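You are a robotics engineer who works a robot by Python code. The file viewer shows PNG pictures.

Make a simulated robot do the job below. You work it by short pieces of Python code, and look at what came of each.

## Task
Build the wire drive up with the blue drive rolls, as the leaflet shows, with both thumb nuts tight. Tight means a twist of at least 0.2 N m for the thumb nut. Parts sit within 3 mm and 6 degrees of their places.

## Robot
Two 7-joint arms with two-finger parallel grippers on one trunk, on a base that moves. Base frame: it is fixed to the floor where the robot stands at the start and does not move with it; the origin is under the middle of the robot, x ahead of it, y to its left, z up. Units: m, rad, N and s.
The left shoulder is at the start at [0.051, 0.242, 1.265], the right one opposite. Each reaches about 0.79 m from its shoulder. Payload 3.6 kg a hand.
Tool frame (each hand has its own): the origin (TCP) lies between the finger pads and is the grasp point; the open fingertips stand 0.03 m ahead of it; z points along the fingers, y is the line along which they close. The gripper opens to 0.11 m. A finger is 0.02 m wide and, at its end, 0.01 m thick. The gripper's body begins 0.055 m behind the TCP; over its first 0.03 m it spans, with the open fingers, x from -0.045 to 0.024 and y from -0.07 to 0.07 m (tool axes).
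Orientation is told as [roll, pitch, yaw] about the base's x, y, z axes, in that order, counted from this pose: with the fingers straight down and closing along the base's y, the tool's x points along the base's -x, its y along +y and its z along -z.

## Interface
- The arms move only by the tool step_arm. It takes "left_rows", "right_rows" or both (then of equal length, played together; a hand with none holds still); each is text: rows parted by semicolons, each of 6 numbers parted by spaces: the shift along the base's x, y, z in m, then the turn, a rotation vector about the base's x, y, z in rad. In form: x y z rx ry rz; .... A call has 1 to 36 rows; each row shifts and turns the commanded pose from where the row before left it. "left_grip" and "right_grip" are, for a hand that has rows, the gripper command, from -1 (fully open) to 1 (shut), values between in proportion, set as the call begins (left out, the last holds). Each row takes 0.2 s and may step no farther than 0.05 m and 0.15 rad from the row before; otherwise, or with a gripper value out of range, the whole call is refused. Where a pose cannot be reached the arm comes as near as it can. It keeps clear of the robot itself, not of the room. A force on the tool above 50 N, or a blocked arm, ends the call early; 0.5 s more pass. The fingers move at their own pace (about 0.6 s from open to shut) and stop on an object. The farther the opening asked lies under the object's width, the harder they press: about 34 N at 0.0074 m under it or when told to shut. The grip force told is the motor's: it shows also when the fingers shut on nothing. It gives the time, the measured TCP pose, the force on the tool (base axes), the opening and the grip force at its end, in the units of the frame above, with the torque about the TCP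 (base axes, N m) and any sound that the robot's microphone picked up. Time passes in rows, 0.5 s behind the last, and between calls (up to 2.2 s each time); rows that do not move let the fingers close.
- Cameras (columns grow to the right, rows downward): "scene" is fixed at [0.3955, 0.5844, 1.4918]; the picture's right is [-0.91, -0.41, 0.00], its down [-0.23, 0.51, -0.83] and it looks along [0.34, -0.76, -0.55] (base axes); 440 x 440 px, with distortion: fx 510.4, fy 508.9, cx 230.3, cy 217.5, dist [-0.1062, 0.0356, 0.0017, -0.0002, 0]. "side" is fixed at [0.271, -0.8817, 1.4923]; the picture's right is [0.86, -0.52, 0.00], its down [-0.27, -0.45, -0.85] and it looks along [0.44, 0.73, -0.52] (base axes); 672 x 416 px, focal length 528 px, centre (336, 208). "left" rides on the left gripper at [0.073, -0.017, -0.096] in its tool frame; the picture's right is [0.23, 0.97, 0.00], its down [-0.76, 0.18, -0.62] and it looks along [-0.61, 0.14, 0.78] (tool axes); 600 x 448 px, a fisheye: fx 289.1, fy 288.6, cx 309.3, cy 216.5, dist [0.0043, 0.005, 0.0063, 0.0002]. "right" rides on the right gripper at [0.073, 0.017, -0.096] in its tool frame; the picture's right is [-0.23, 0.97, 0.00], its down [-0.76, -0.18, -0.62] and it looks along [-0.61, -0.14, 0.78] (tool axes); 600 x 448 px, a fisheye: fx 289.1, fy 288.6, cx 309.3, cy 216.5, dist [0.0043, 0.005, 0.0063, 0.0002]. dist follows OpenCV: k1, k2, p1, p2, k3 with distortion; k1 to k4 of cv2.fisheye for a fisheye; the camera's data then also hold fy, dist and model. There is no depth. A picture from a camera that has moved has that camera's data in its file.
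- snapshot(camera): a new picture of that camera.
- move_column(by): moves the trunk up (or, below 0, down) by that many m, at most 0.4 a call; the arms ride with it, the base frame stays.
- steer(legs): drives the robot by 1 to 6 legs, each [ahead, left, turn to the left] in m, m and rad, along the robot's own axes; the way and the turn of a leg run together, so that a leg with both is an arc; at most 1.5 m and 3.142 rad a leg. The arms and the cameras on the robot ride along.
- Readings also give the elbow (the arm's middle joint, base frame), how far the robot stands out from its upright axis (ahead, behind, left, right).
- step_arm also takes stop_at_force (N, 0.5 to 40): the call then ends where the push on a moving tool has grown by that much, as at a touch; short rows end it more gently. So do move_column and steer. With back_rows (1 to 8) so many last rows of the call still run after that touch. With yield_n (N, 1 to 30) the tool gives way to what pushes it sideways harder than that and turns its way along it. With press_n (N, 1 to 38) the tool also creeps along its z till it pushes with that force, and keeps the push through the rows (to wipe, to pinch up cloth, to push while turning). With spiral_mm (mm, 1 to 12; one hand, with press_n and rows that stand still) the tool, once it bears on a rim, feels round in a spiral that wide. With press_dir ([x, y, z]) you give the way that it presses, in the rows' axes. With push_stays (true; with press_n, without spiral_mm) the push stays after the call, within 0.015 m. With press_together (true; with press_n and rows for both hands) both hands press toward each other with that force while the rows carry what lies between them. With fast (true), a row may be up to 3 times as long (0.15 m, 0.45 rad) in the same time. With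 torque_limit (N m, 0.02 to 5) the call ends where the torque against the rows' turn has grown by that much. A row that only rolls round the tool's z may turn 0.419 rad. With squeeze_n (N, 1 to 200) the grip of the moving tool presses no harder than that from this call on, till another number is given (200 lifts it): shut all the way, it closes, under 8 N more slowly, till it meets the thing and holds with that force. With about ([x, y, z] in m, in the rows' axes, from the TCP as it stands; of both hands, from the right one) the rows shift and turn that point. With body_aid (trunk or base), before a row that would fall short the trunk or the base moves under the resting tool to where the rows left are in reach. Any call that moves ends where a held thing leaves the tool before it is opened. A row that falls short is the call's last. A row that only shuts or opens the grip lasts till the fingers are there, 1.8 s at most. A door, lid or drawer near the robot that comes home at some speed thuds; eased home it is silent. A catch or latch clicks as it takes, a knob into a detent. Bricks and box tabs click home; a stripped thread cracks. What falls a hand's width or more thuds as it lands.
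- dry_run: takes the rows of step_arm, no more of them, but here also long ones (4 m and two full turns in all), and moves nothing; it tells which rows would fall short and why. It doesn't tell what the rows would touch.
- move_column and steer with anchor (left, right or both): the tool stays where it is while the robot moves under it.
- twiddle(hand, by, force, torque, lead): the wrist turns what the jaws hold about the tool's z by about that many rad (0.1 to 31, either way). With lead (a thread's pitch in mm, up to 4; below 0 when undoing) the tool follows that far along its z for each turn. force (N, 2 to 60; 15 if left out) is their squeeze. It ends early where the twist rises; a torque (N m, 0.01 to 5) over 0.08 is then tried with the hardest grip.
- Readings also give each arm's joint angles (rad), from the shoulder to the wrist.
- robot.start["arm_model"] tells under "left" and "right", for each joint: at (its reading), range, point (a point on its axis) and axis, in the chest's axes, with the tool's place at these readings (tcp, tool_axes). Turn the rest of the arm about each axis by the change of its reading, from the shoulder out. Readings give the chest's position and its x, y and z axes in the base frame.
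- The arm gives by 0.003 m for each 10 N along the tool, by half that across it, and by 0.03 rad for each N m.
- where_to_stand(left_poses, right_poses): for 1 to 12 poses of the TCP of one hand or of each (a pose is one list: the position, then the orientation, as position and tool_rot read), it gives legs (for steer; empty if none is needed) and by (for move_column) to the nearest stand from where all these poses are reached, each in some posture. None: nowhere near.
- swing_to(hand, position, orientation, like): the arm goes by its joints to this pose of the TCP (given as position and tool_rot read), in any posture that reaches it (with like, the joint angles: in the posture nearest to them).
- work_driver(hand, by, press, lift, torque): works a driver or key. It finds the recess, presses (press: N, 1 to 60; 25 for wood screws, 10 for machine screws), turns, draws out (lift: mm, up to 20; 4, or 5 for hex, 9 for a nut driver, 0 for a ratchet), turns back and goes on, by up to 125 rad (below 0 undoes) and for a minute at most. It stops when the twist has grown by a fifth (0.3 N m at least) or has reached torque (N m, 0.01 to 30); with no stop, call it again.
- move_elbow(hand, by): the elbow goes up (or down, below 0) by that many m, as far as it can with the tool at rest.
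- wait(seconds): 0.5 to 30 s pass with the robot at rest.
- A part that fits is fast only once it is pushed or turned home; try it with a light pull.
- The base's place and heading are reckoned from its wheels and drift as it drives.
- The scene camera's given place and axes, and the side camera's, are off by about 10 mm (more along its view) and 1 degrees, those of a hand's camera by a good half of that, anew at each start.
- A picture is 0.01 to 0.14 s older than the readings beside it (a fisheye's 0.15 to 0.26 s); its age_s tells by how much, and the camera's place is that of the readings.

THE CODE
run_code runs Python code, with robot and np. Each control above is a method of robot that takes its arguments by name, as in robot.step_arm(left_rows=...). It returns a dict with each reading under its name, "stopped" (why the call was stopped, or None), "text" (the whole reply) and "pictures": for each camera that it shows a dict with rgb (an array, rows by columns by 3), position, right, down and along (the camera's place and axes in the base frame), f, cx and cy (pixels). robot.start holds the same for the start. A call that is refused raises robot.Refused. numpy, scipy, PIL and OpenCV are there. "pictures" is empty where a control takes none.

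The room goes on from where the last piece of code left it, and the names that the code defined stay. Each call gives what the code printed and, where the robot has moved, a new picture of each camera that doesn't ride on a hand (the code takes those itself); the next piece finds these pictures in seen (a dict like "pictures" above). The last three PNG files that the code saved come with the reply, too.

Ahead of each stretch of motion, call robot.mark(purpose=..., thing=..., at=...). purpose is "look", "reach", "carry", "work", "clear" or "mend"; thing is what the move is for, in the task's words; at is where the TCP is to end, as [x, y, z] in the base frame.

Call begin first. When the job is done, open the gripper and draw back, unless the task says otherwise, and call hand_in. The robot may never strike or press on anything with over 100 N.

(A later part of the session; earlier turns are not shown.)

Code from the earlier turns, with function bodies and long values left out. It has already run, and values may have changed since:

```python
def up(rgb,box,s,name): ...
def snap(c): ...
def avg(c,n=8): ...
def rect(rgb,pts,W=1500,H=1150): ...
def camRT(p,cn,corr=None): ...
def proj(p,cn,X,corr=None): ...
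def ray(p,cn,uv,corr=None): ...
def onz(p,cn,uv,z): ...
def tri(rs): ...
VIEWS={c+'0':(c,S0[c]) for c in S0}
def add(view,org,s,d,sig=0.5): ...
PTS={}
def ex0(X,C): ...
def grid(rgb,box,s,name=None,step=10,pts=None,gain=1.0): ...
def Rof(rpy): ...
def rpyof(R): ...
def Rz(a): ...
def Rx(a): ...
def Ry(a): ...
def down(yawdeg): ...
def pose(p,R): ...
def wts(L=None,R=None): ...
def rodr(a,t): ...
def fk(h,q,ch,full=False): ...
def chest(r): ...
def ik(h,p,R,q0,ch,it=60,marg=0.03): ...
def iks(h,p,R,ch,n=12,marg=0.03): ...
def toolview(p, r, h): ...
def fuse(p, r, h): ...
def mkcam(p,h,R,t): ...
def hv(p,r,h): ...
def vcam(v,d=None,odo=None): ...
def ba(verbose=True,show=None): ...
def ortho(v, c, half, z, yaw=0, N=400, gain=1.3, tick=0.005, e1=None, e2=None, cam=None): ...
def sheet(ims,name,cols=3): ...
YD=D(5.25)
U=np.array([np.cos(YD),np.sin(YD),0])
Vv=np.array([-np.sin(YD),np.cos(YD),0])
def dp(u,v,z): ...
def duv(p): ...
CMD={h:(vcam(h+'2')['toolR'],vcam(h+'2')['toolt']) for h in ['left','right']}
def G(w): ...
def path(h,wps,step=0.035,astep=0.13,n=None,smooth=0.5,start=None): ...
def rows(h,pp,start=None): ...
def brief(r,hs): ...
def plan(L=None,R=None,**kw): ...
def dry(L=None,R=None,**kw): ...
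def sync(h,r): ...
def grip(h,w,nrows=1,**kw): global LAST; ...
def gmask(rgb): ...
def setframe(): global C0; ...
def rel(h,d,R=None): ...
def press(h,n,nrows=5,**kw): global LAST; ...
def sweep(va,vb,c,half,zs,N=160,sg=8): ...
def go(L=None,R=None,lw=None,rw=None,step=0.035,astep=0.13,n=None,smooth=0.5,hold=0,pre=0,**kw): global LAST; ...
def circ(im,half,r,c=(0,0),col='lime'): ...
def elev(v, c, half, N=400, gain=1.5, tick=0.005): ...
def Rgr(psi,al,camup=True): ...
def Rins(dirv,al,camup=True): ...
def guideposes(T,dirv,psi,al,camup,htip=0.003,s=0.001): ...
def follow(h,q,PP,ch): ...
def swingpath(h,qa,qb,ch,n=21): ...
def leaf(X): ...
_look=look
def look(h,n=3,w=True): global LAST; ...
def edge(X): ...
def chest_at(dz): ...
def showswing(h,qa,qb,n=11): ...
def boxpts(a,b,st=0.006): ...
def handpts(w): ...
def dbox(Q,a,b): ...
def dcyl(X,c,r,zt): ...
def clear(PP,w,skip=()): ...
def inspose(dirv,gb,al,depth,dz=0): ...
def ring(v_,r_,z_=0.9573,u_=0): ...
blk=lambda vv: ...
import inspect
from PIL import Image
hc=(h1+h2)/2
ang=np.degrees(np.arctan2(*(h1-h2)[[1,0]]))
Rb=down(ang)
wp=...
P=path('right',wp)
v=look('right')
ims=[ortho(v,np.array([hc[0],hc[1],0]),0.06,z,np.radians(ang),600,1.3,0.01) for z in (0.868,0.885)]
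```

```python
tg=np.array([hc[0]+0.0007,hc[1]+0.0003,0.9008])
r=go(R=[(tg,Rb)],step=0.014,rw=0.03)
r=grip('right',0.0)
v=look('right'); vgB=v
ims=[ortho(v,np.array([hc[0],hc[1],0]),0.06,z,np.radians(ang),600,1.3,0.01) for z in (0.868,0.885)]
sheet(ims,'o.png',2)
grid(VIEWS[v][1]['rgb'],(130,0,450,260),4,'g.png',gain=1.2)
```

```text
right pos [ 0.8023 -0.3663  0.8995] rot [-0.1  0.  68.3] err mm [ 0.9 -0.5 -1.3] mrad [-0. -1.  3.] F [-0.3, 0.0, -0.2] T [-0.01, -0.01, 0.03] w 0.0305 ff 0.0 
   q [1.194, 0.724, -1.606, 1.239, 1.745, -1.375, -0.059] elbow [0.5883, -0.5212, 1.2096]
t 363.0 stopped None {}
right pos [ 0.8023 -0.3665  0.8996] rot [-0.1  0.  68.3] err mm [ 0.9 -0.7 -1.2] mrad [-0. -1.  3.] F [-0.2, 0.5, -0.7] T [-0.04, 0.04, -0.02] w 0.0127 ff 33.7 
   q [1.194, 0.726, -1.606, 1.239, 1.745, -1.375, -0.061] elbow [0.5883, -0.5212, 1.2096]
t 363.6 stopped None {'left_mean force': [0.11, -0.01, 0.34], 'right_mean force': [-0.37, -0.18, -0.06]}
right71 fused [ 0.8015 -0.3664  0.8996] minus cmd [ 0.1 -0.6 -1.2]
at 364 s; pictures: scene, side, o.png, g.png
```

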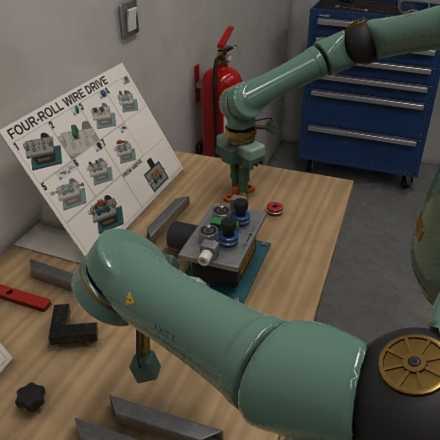

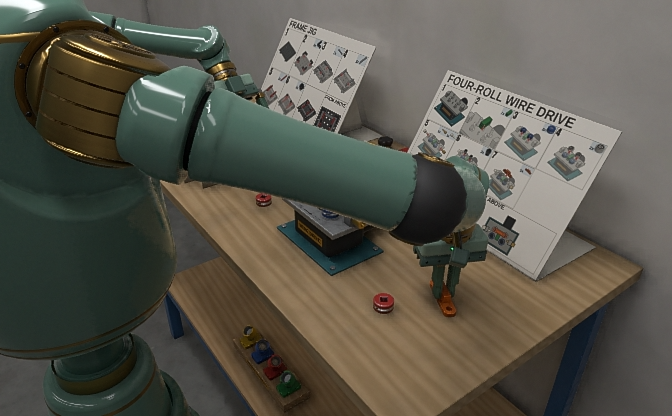

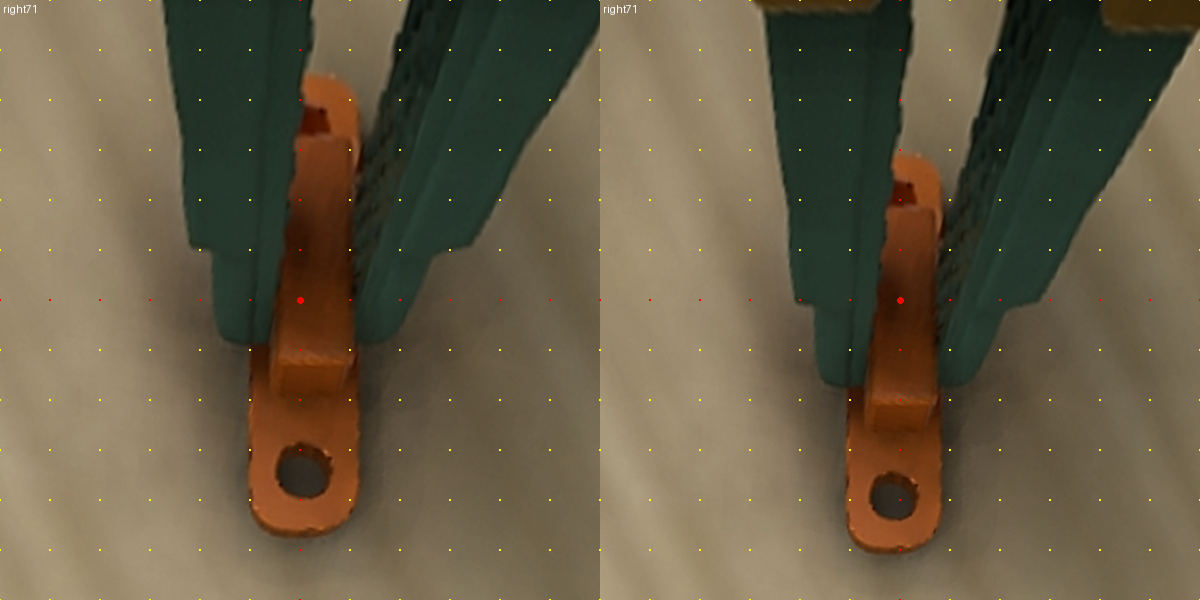

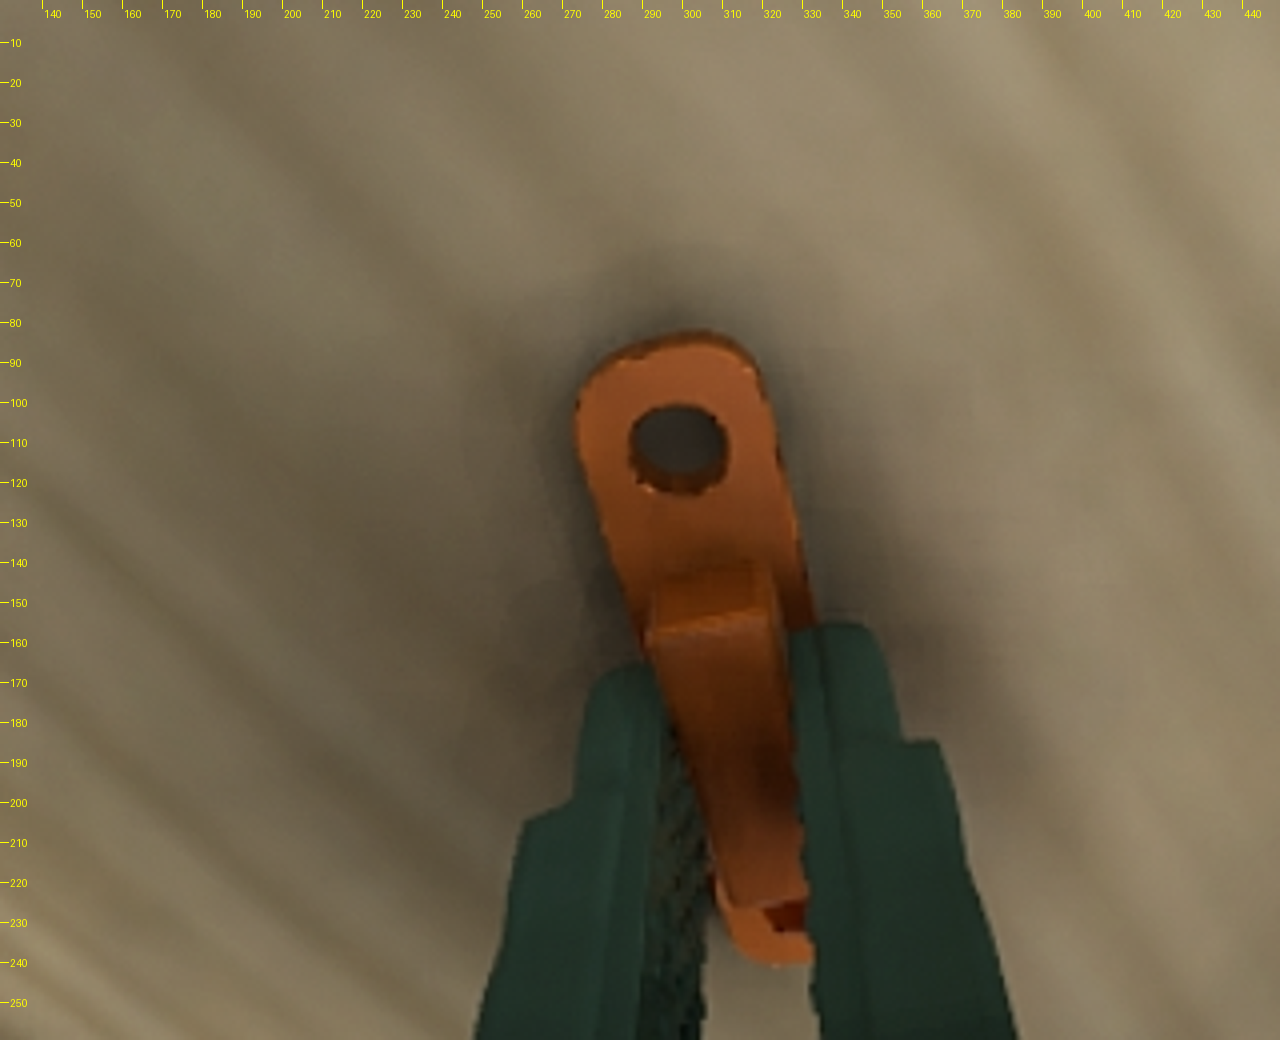

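```python
zgB=0.8996
Rp=down(95.25)
pB=dp(0.0186,0.0,1.022)
wp=[((tg[0],tg[1],0.93),None),((0.795,-0.345,0.985),None),((0.765,-0.25,1.04),down(85)),(dp(0.0186,-0.03,1.045),Rp),(dp(0.0186,0,1.036),Rp),(pB,Rp)]
P=path('right',wp,step=0.03)
for R_,t_ in P: print(np.round(duv(t_),4))
robot.mark(purpose='carry',thing='orange bridge',at=[float(pB[0]),float(pB[1]),1.007])
r=go(R=wp,step=0.03)
v=look('right'); vB=v
tz=vcam(v)['toolt']; print(duv(tz))
ims=[ortho(v,dp(0.0186,0,0),0.06,z,YD,600,1.3,0.01) for z in (tz[2]-(zgB-0.868),0.9766)]
sheet(ims,'o.png',2)
grid(VIEWS[v][1]['rgb'],(130,0,450,260),4,'g.png',gain=1.2)
```

```text
[ 0.0583 -0.2649  0.9175]
[ 0.0572 -0.2594  0.9446]
[ 0.055  -0.2491  0.9702]
[ 0.0515 -0.2324  0.9905]
[ 0.0464 -0.2092  1.0048]
[ 0.0412 -0.1852  1.0184]
[ 0.036  -0.161   1.0315]
[ 0.0316 -0.1353  1.0396]
[ 0.0281 -0.1077  1.0417]
[ 0.0247 -0.0798  1.0429]
[ 0.0213 -0.052   1.0439]
[ 0.019  -0.0247  1.0419]
[ 0.0186 -0.0042  1.0301]
[0.0186 0.     1.022 ]
right pos [ 0.737  -0.1062  1.0223] rot [ 0.1  0.1 95.1] err mm [-0.4 -1.2  0.3] mrad [-2.  1. -3.] F [0.0, 0.6, -0.1] T [-0.01, 0.0, -0.01] w 0.0127 ff 34.1 
   q [1.445, 0.244, -1.644, 1.37, 1.943, -1.71, 0.182] elbow [0.6378, -0.3702, 1.26]
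t 367.2 stopped None {}
right72 fused [ 0.7364 -0.1047  1.0212] minus cmd [-1.   0.3 -0.8]
[0.01764402 0.00043026 1.02122894]
at 368 s; pictures: scene, side, o.png, g.png
```

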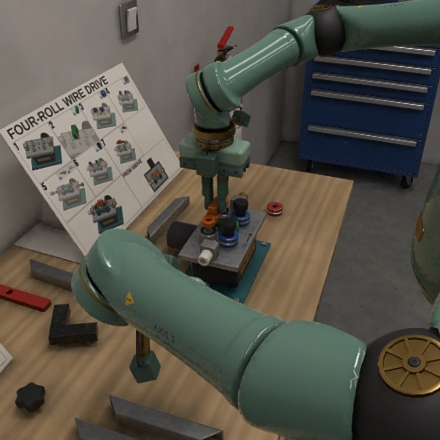

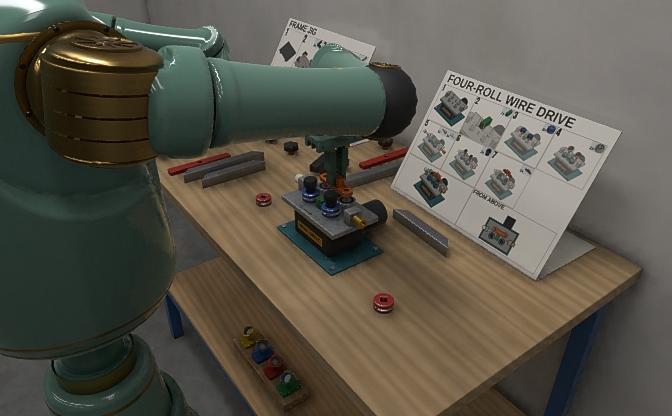

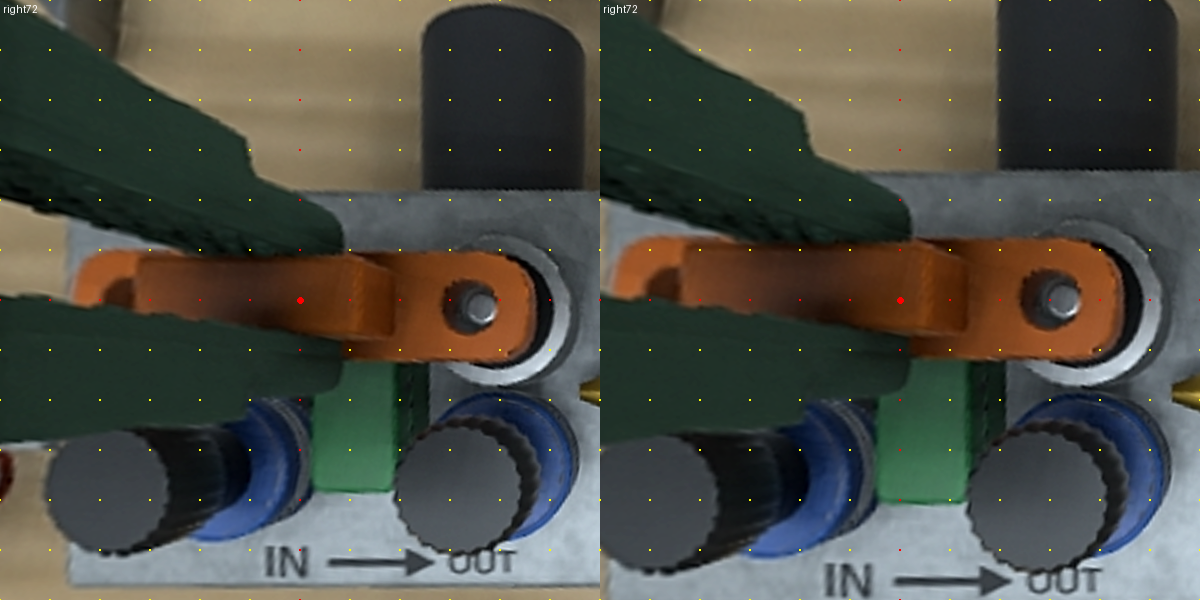

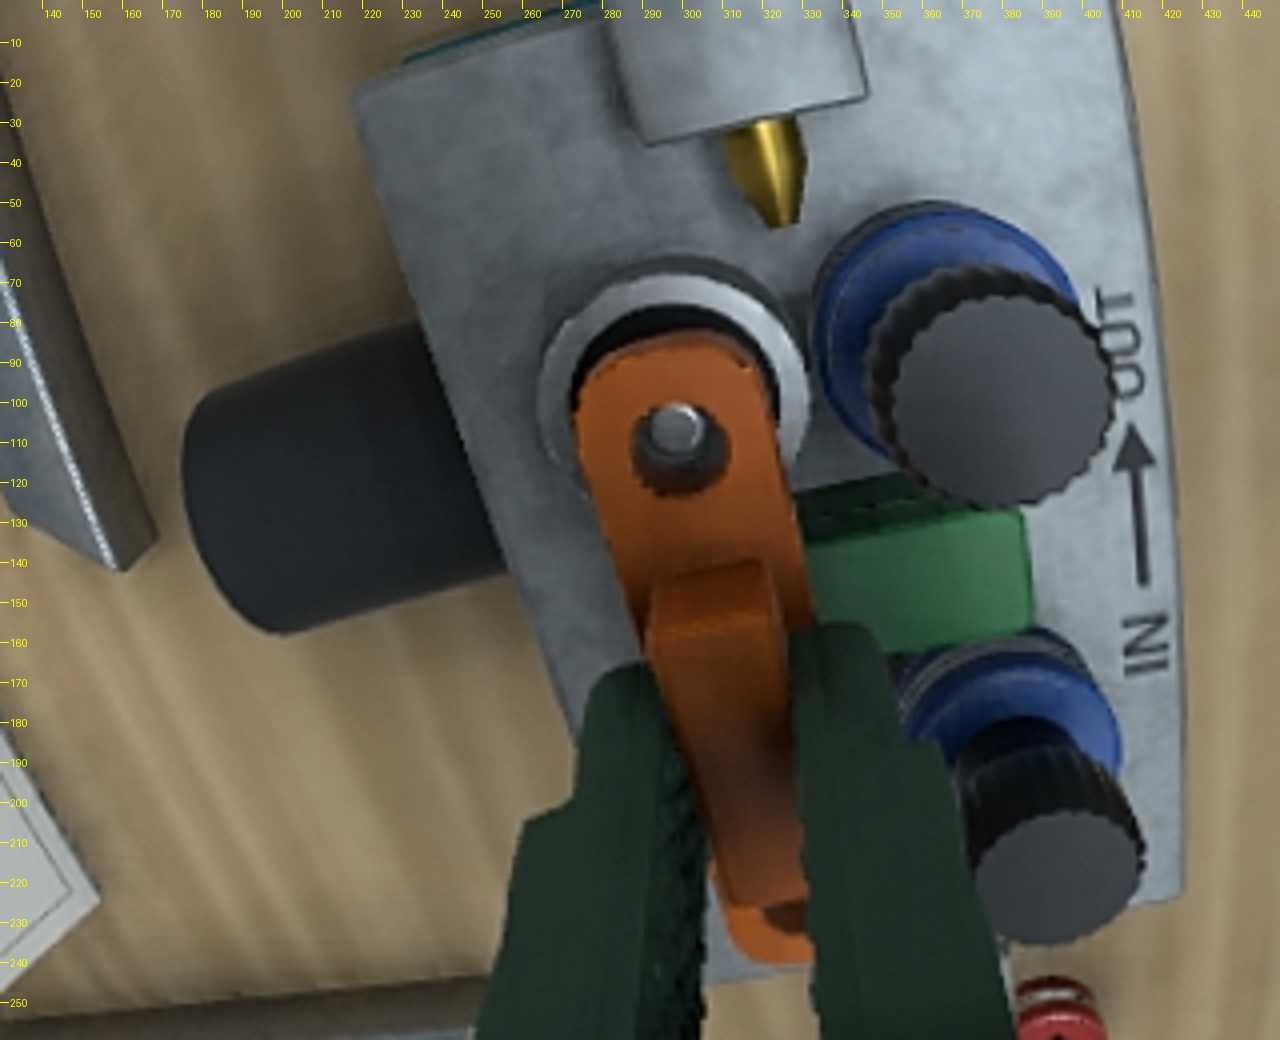

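```python
for k,p in PTS.items():
    print(k,np.round(duv(p),4))
```

```text
bL [0.0187 0.0342 0.9766]
bR [ 0.0184 -0.0341  0.9766]
be1 [-0.1341 -0.2548  0.8769]
be2 [-0.1265 -0.328   0.8769]
blueL [0.0683 0.1753 0.8773]
blueR [ 0.1937 -0.332   0.8773]
btip [-0.1513 -0.1337  0.9147]
dL [-0.0187  0.034   0.9775]
dR [-0.0184 -0.034   0.9774]
gF [0.0156 0.     0.9561]
gN [-0.0161 -0.0001  0.9561]
h1 [ 0.0734 -0.2352  0.8682]
h2 [ 0.0421 -0.2963  0.8682]
nutA [ 0.1277 -0.2798  0.8843]
nutB [ 0.0266 -0.3554  0.8843]
pNL [-0.0538  0.0885  0.9437]
pNR [-0.0535 -0.0882  0.9436]
redL [-0.0343  0.2064  0.8774]
redR [-0.0396 -0.2201  0.8773]
sNL [-0.0527  0.0879  0.8691]
sNR [-0.0526 -0.0879  0.869 ]
tFL [0.0653 0.0992 0.8628]
tFR [ 0.0648 -0.0991  0.8628]
tNL [-0.0646  0.0998  0.8628]
tNR [-0.064  -0.0998  0.8627]
wtip [-0.1309  0.2471  0.9149]
g1 [-0.1267  0.0635  0.8809]
g2 [-0.1166  0.1124  0.8809]
g3 [-0.0972  0.108   0.8809]
g4 [-0.1082  0.0595  0.8809]
hoR [ 0.0016 -0.086   0.9574]
kL1 [-0.0131  0.0873  0.9716]
kL2 [-0.0129  0.0687  0.9714]
kL3 [0.0128 0.0693 0.9715]
kL4 [0.0131 0.087  0.9717]
kR1 [-0.0132 -0.0868  0.9716]
kR2 [-0.0131 -0.0684  0.9717]
kR4 [ 0.0139 -0.0866  0.9715]
pFL [0.0535 0.0892 0.9437]
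pFR [ 0.0538 -0.0886  0.9437]
kR3 [ 0.0133 -0.0681  0.9714]
sFR [ 0.0536 -0.0877  0.8681]
hoL [0.0001 0.0881 0.9598]
sFL [0.054  0.0877 0.8691]
at 368 s; pictures: none, as the robot has not moved
```

```python
add('right72',(130,0),4,{'bR':(677,429),'pFR':(352,93),'pNL':(1185,893),'kR3':(647,147),'kR2':(868,97)})
ba(verbose=False); setframe()
tz=vcam('right72')['toolt']; print(duv(tz), vcam('right72')['toolR'])
ims=[]
for z in (tz[2]-(zgB-0.868),0.9766):
    ims.append(ortho('right72',dp(0.0186,-0.0341,0),0.015,z,YD,600,1.3,0.002))
sheet(ims,'o.png',2)
im=ortho('right72',dp(0.0186,0,0),0.055,tz[2]-(zgB-0.868),YD,1100,1.3,0.005); sheet([im],'o2.png',1)
```

```text
C0 [ 0.7188 -0.1066  0.    ] [array([-0.0187,  0.0339,  0.9775]), array([-0.0184, -0.034 ,  0.9774]), array([0.0187, 0.0342, 0.9767]), array([ 0.0184, -0.034 ,  0.9767]), array([-0.0162, -0.0002,  0.9561]), array([ 0.0156, -0.    ,  0.9561])]
[ 0.01787971 -0.00047643  1.02153657] [[ 0.08779246 -0.99613864 -0.00054274]
 [-0.99613731 -0.08779138 -0.00176845]
 [ 0.00171397  0.0006959  -0.99999829]]
at 368 s; pictures: o.png, o2.png
```

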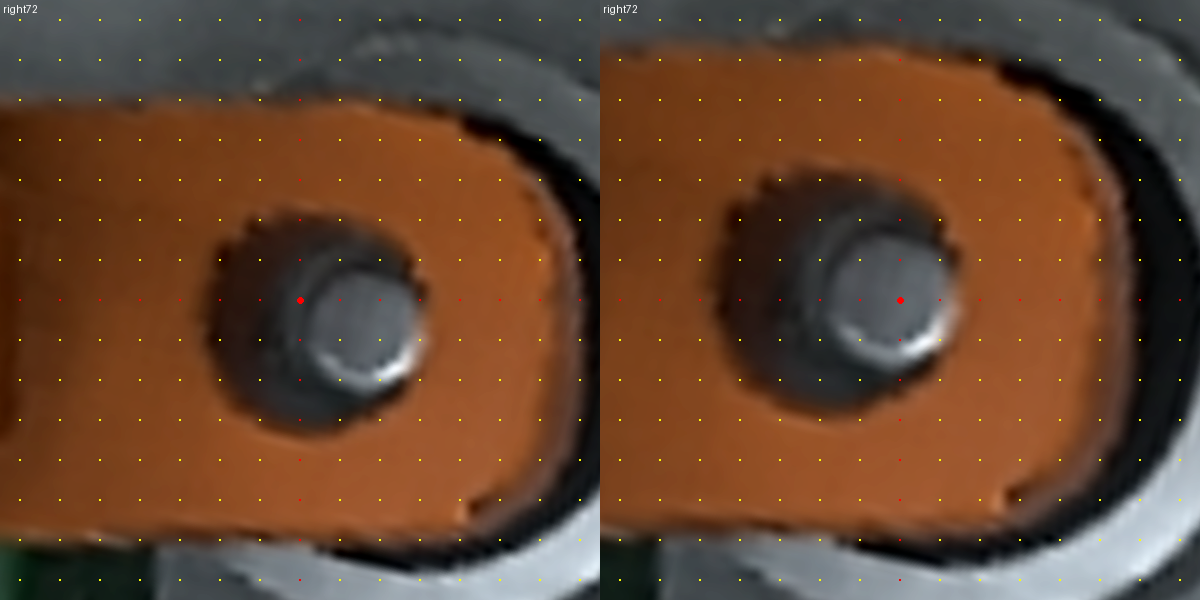

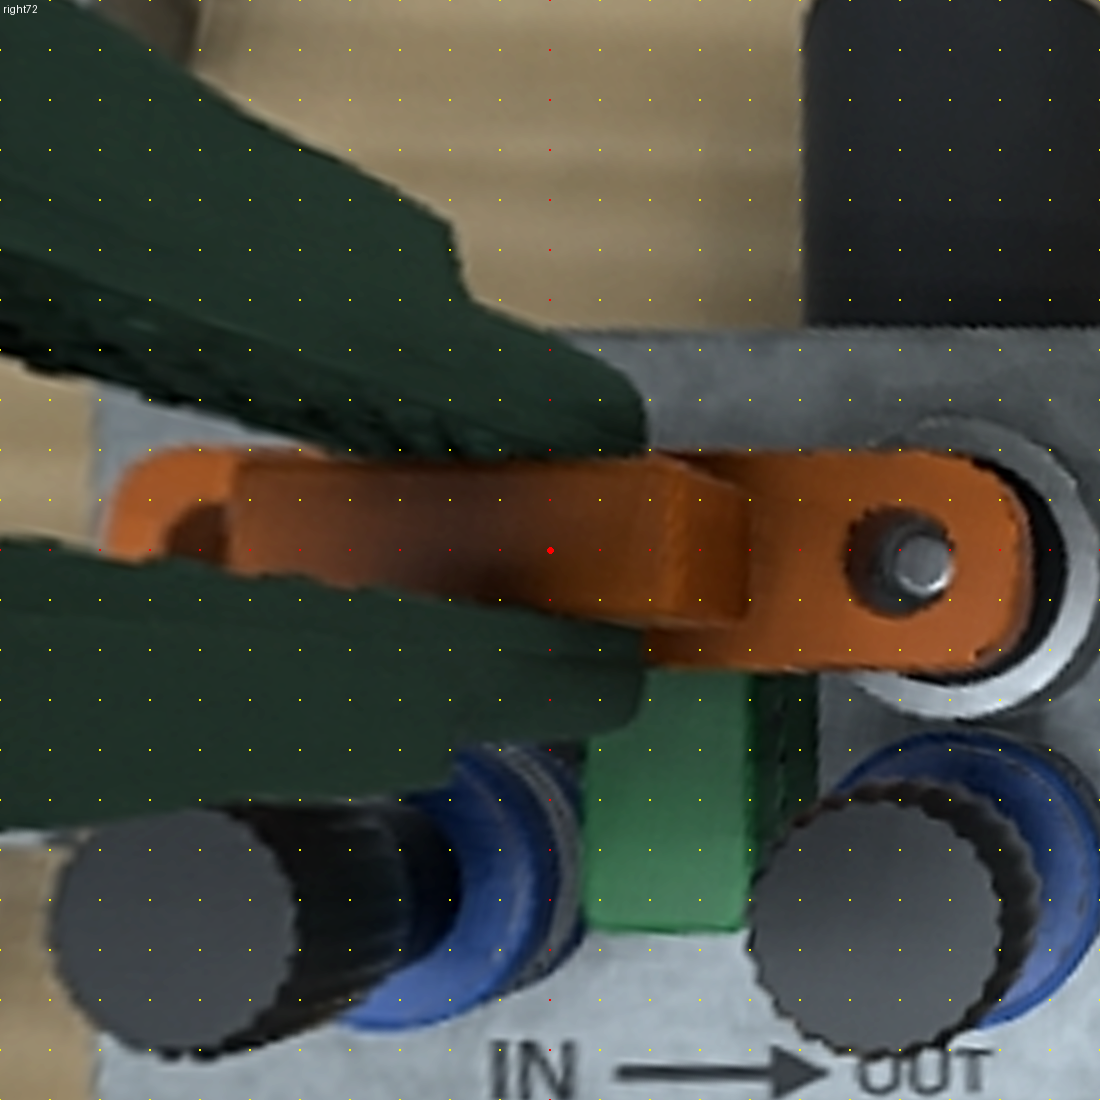

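```python
R0,t0=CMD['right']
t1=np.array(t0)+0.0009*U+0.0009*Vv
Rp=down(95.5)
r=go(R=[((t1[0],t1[1],1.0195),Rp),((t1[0],t1[1],1.002),Rp)],step=0.0025,smooth=0,stop_at_force=8)
print(r['text'][-400:])
```

```text
right pos [ 0.7411 -0.1038  1.0225] rot [ -0.8   0.  120.3] err mm [ 2.9  0.3 20.5] mrad [  4. -13. 433.] F [2.6, -0.4, -0.4] T [0.06, -0.03, -0.03] w 0.0128 ff 34.3 
   q [1.405, 0.251, -1.585, 1.374, 1.901, -1.747, -0.248] elbow [0.6394, -0.3757, 1.2505]
t 369.3 stopped stopped in row 6 (right hand): the force on the tool changed by as much as was asked; the commanded pose now lies on the row's line, as far along as the tool got {'stopped in row 6 (right hand)': "the force on the tool changed by as much as was asked; the commanded pose now lies on the row's line, as far along as the tool got"}
: [-0.432, 0.331]
robot x, y, heading: [0.2457, -0.1522, 0.174]
stands out: [0.552, 0.301, 0.56, 0.353]
chest position: [0.2677, -0.146, 1.3177]
chest axes: [[0.9828, 0.1759, -0.0566], [-0.1762, 0.9844, -0.0003], [0.0557, 0.0103, 0.9984]]
stopped in row 6 (right hand): the force on the tool changed by as much as was asked; the commanded pose now lies on the row's line, as far along as the tool got
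at 369 s; pictures: scene, side
```

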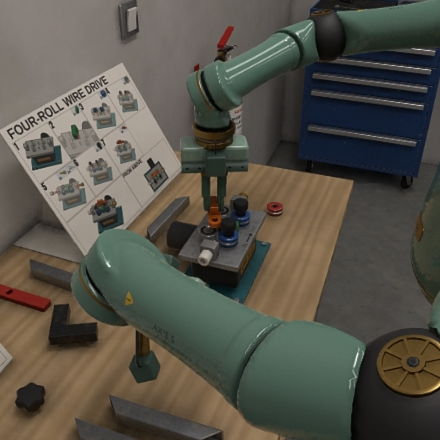

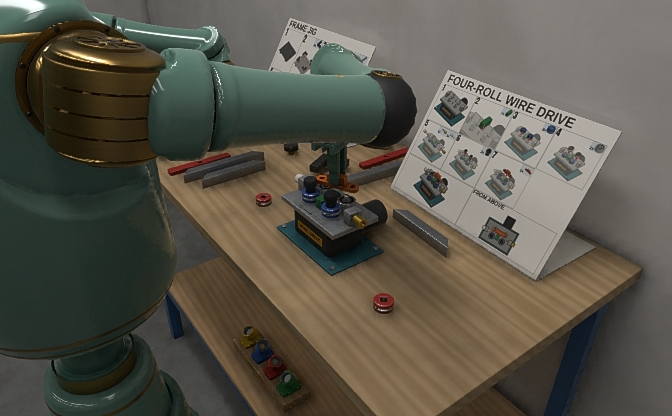

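```python
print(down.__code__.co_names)
for nm,f in list(globals().items()):
    if callable(f) and hasattr(f,'__code__'):
        names=set(f.__code__.co_names)
        for cc in f.__code__.co_consts:
            if hasattr(cc,'co_names'): names|=set(cc.co_names)
        hit=names&{'R0','t0','t1','L','S','Sc','Rr','P','a','b','c','d','x','y','p','v','im','ims','h1','h2','hc','ang','wp','Rb','Rp','tg','tz','lc','out','cs','dist','k','z','r','R_','t_','pB','prev','cands','vl','vr'}
        if hit: print(nm,hit)
print(R0)
print(CMD['right'])
print(r['text'])
v=_look('right')
grid(VIEWS[v][1]['rgb'],(130,0,450,260),4,'g.png',gain=1.2)
Sc2=avg('scene',6); S2=avg('side',6)
a_=Image.fromarray(np.clip(S2['rgb']*1.5,0,255).astype(np.uint8)).crop((285,160,385,240)).resize((800,640),Image.LANCZOS)
b_=Image.fromarray(np.clip(Sc2['rgb']*1.5,0,255).astype(np.uint8)).crop((185,185,275,275)).resize((640,640),Image.LANCZOS)
im_=Image.new('RGB',(1440,640)); im_.paste(a_,(0,0)); im_.paste(b_,(800,0)); im_.save('s.png')
```

```text
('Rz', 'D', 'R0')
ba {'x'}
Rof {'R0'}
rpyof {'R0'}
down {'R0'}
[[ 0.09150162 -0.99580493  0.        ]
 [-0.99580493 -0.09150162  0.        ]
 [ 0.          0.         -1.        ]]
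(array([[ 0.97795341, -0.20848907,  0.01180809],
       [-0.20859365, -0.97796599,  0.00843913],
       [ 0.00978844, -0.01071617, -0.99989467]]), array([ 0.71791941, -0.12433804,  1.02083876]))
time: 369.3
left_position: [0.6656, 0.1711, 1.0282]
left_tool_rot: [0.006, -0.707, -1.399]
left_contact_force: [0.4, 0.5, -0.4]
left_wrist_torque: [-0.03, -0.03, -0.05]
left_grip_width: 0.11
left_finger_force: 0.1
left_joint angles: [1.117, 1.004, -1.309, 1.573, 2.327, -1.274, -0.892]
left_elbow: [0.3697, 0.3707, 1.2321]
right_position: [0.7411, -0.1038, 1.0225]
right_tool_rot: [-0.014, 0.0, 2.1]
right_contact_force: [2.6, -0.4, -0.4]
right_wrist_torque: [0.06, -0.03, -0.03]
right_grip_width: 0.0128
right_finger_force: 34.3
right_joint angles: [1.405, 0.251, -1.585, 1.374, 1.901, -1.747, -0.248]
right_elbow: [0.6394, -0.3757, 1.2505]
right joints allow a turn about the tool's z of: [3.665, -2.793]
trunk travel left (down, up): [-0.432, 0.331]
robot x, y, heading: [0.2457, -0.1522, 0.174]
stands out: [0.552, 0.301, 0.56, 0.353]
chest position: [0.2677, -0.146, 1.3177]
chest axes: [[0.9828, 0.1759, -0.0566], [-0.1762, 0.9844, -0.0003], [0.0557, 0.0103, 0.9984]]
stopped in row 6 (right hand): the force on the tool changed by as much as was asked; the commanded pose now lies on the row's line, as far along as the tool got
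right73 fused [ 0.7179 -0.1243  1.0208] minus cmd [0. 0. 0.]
at 369 s; pictures: g.png, s.png
```

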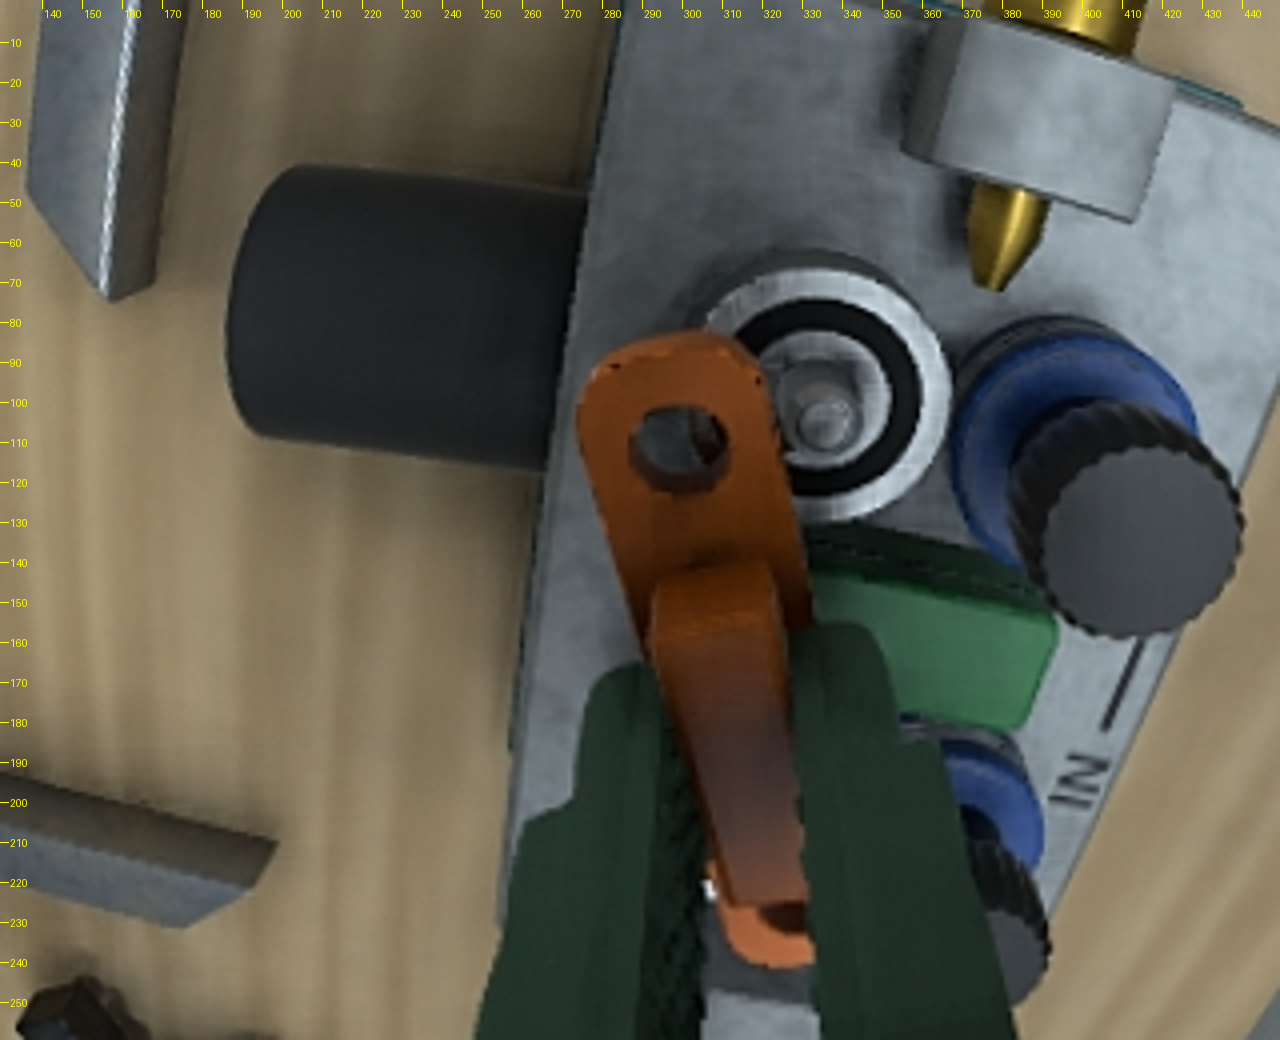

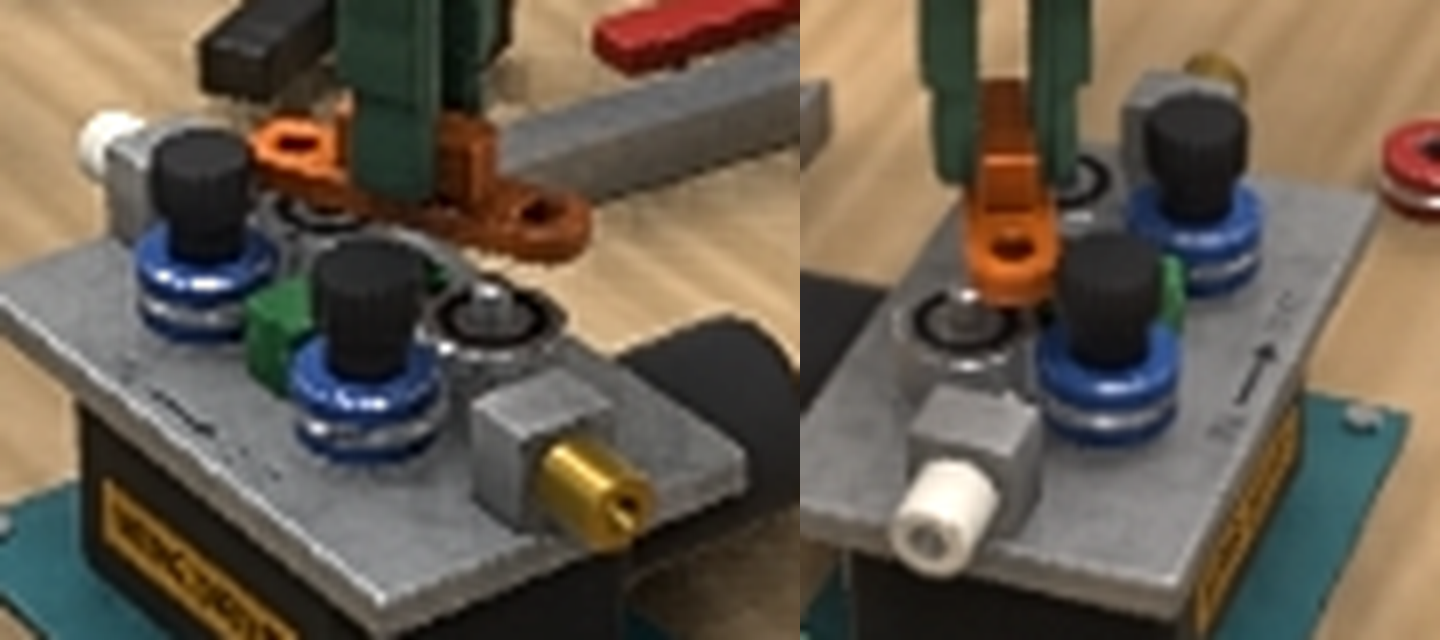

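```python
R0=np.diag([-1.,1.,-1.])
print(down(95.25))
assert abs(down(95.25)[0,0]-0.0915)<1e-3
del VIEWS['right73']
LAST=r; sync('right',r)
print(CMD['right'])
Rp=down(95.4)
tB=np.array([t1[0],t1[1],1.0215])
P=path('right',[(tB,Rp)],astep=0.1)
from scipy.spatial.transform import Rotation as Rot_
for R_,t_ in P: print(np.round(duv(t_),4), np.round(np.degrees(Rot_.from_matrix(R_@R0.T).as_rotvec()),1))
```

```text
[[ 0.09150162 -0.99580493  0.        ]
 [-0.99580493 -0.09150162  0.        ]
 [ 0.          0.         -1.        ]]
(array([[ 0.50509532, -0.86297506,  0.01235974],
       [-0.86306306, -0.5050277 ,  0.00831771],
       [-0.00093596, -0.01486847, -0.99988902]]), array([ 0.74065555, -0.10449385,  1.02126428]))
[0.0217 0.0002 1.0213] [ -0.4  -0.8 117.3]
[0.0212 0.0004 1.0213] [ -0.3  -0.6 112.4]
[0.0207 0.0005 1.0214] [ -0.2  -0.4 107.4]
[0.0202 0.0006 1.0214] [ -0.1  -0.2 102.4]
[0.0197 0.0008 1.0215] [-0.  -0.1 97.4]
[0.0195 0.0008 1.0215] [ 0.   0.  95.4]
at 369 s; pictures: none, as the robot has not moved
```

```python
tB=dp(0.0188,0.0002,1.0215)
robot.mark(purpose='mend',thing='orange bridge',at=[float(q) for q in tB])
r=go(R=[(tB,Rp)],astep=0.11)
v=look('right'); print(v)
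tz=vcam(v)['toolt']; print(duv(tz))
ims=[ortho(v,dp(0.0186,-0.0341,0),0.015,z,YD,600,1.3,0.002) for z in (tz[2]-(zgB-0.868),0.9766)]
sheet(ims,'o.png',2)
grid(VIEWS[v][1]['rgb'],(130,0,450,260),4,'g.png',gain=1.2)
```

```text
right pos [ 0.7362 -0.1042  1.0235] rot [ 0.1  0.2 95.5] err mm [-1.3  0.5  2. ] mrad [-4.  2.  1.] F [0.5, 0.3, 0.6] T [-0.03, 0.0, 0.01] w 0.0127 ff 34.4 
   q [1.44, 0.241, -1.635, 1.367, 1.939, -1.719, 0.178] elbow [0.6366, -0.3744, 1.2573]
t 370.8 stopped None {}
right74 fused [ 0.7363 -0.1038  1.022 ] minus cmd [-1.2  0.9  0.5]
right74
[0.01767284 0.00118829 1.02202943]
at 371 s; pictures: scene, side, o.png, g.png
```

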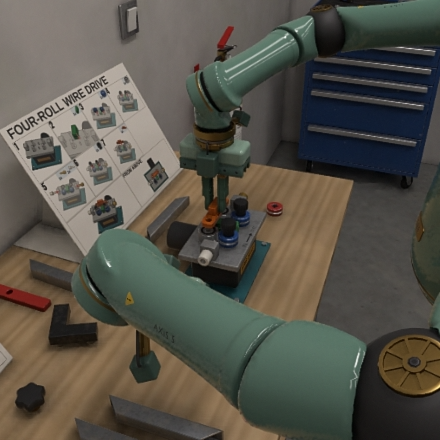

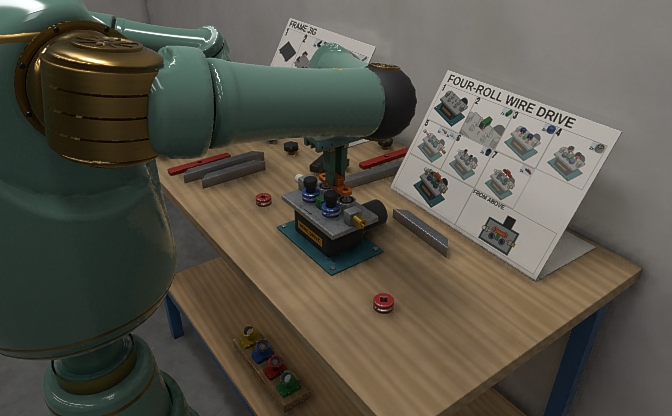

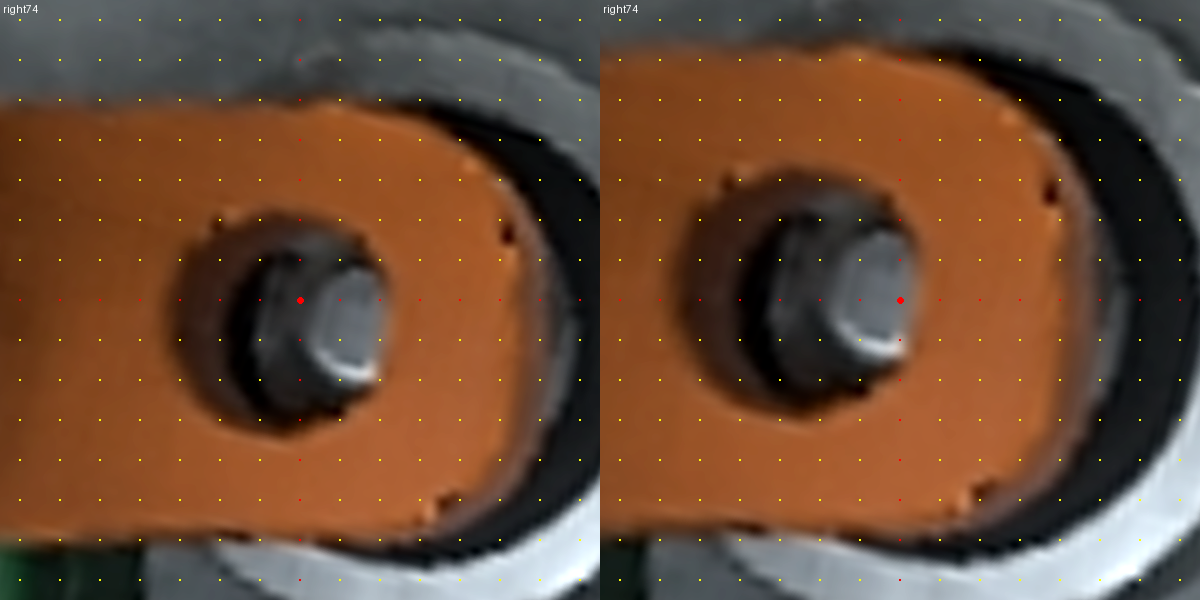

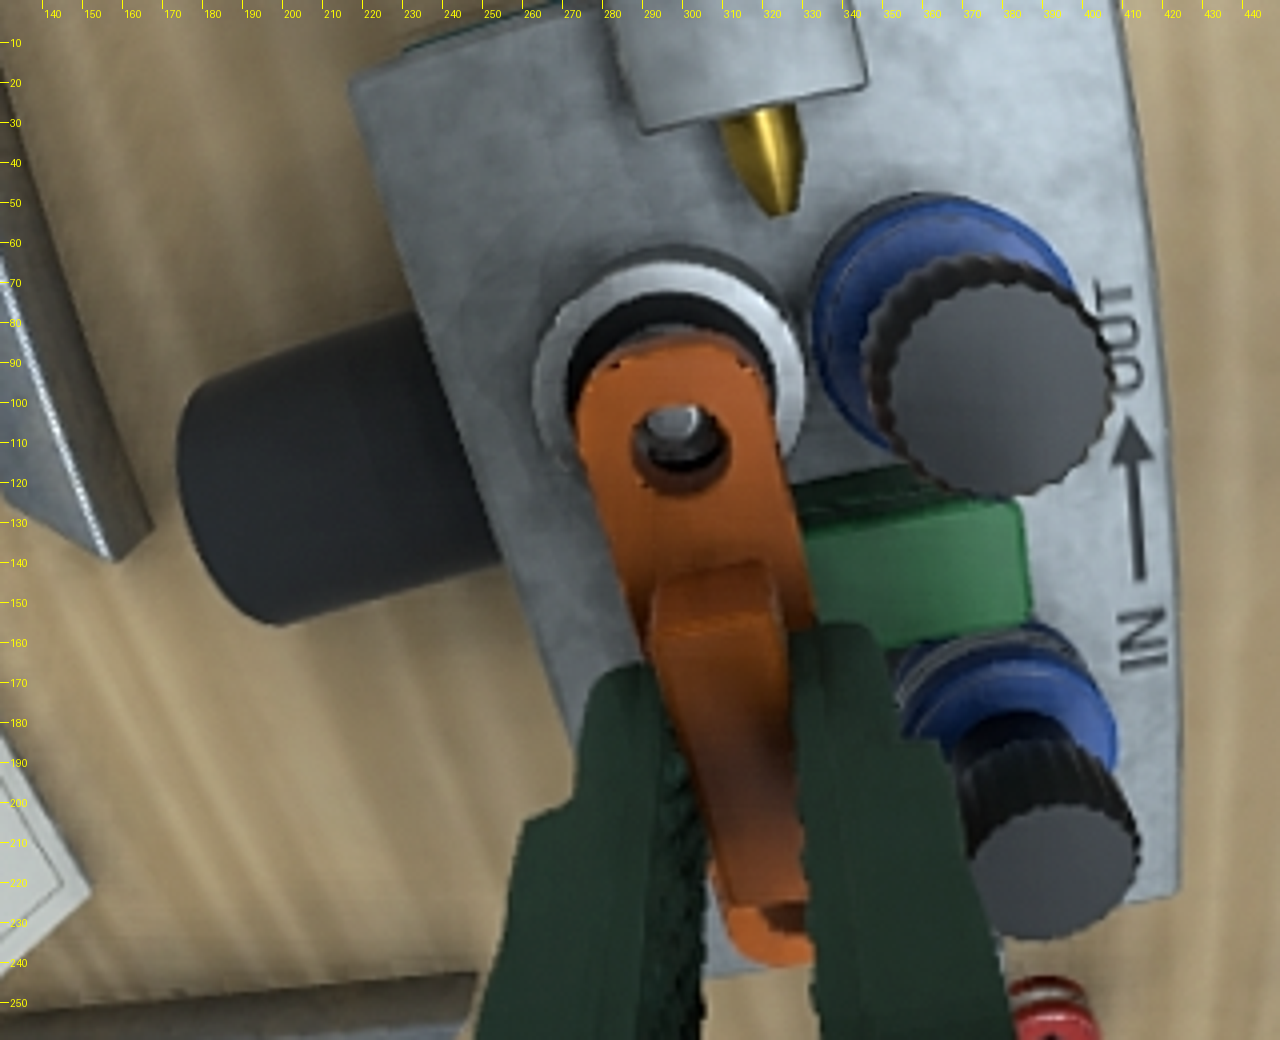

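```python
tq=np.array(CMD['right'][1])+0.0010*U-0.0005*Vv
wq=[((tq[0],tq[1],1.0195),None),((tq[0],tq[1],1.002),None)]
P=path('right',wq,step=0.0025,smooth=0)
print([np.round(duv(t_),4) for R_,t_ in P], np.round(np.degrees(Rot_.from_matrix(P[-1][0]@R0.T).as_rotvec()),1))
robot.mark(purpose='carry',thing='orange bridge',at=[float(tq[0]),float(tq[1]),1.007])
r=go(R=wq,step=0.0025,smooth=0,stop_at_force=8)
print(r['text'][-300:])
v=look('right')
grid(VIEWS[v][1]['rgb'],(130,0,450,260),4,'g.png',gain=1.2)
```

```text
[array([ 0.0194, -0.0001,  1.0202]), array([ 0.0198, -0.0003,  1.0178]), array([ 0.0198, -0.0003,  1.0154]), array([ 0.0198, -0.0003,  1.0129]), array([ 0.0198, -0.0003,  1.0104]), array([ 0.0198, -0.0003,  1.0079]), array([ 0.0198, -0.0003,  1.0055]), array([ 0.0198, -0.0003,  1.003 ]), array([ 0.0198, -0.0003,  1.002 ])] [ 0.   0.  95.4]
right pos [ 0.7374 -0.1038  1.0087] rot [ 0.   0.1 95.6] err mm [-1.1  1.3  6.7] mrad [-2. -0.  3.] F [2.1, 1.0, -1.5] T [0.05, -0.04, -0.02] w 0.0127 ff 33.4 
   q [1.412, 0.239, -1.637, 1.349, 1.906, -1.696, 0.157] elbow [0.6343, -0.3711, 1.2496]
t 373.5 stopped stopped in row 9 (right hand): the force on the tool changed by as much as was asked; the commanded pose now lies on the row's line, as far along as the tool got {'heard': 'snap', 'stopped in row 9 (right hand)': "the force on the tool changed by as much as was asked; the commanded pose now lies on the row's line, as far along as the tool got"}
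position: [0.2685, -0.1434, 1.3176]
chest axes: [[0.9828, 0.1762, -0.056], [-0.1765, 0.9843, -0.0002], [0.0551, 0.01, 0.9984]]
heard: snap
stopped in row 9 (right hand): the force on the tool changed by as much as was asked; the commanded pose now lies on the row's line, as far along as the tool got
right75 fused [ 0.7374 -0.104   1.0081] minus cmd [-0.  0. -0.]
at 374 s; pictures: scene, side, g.png
```

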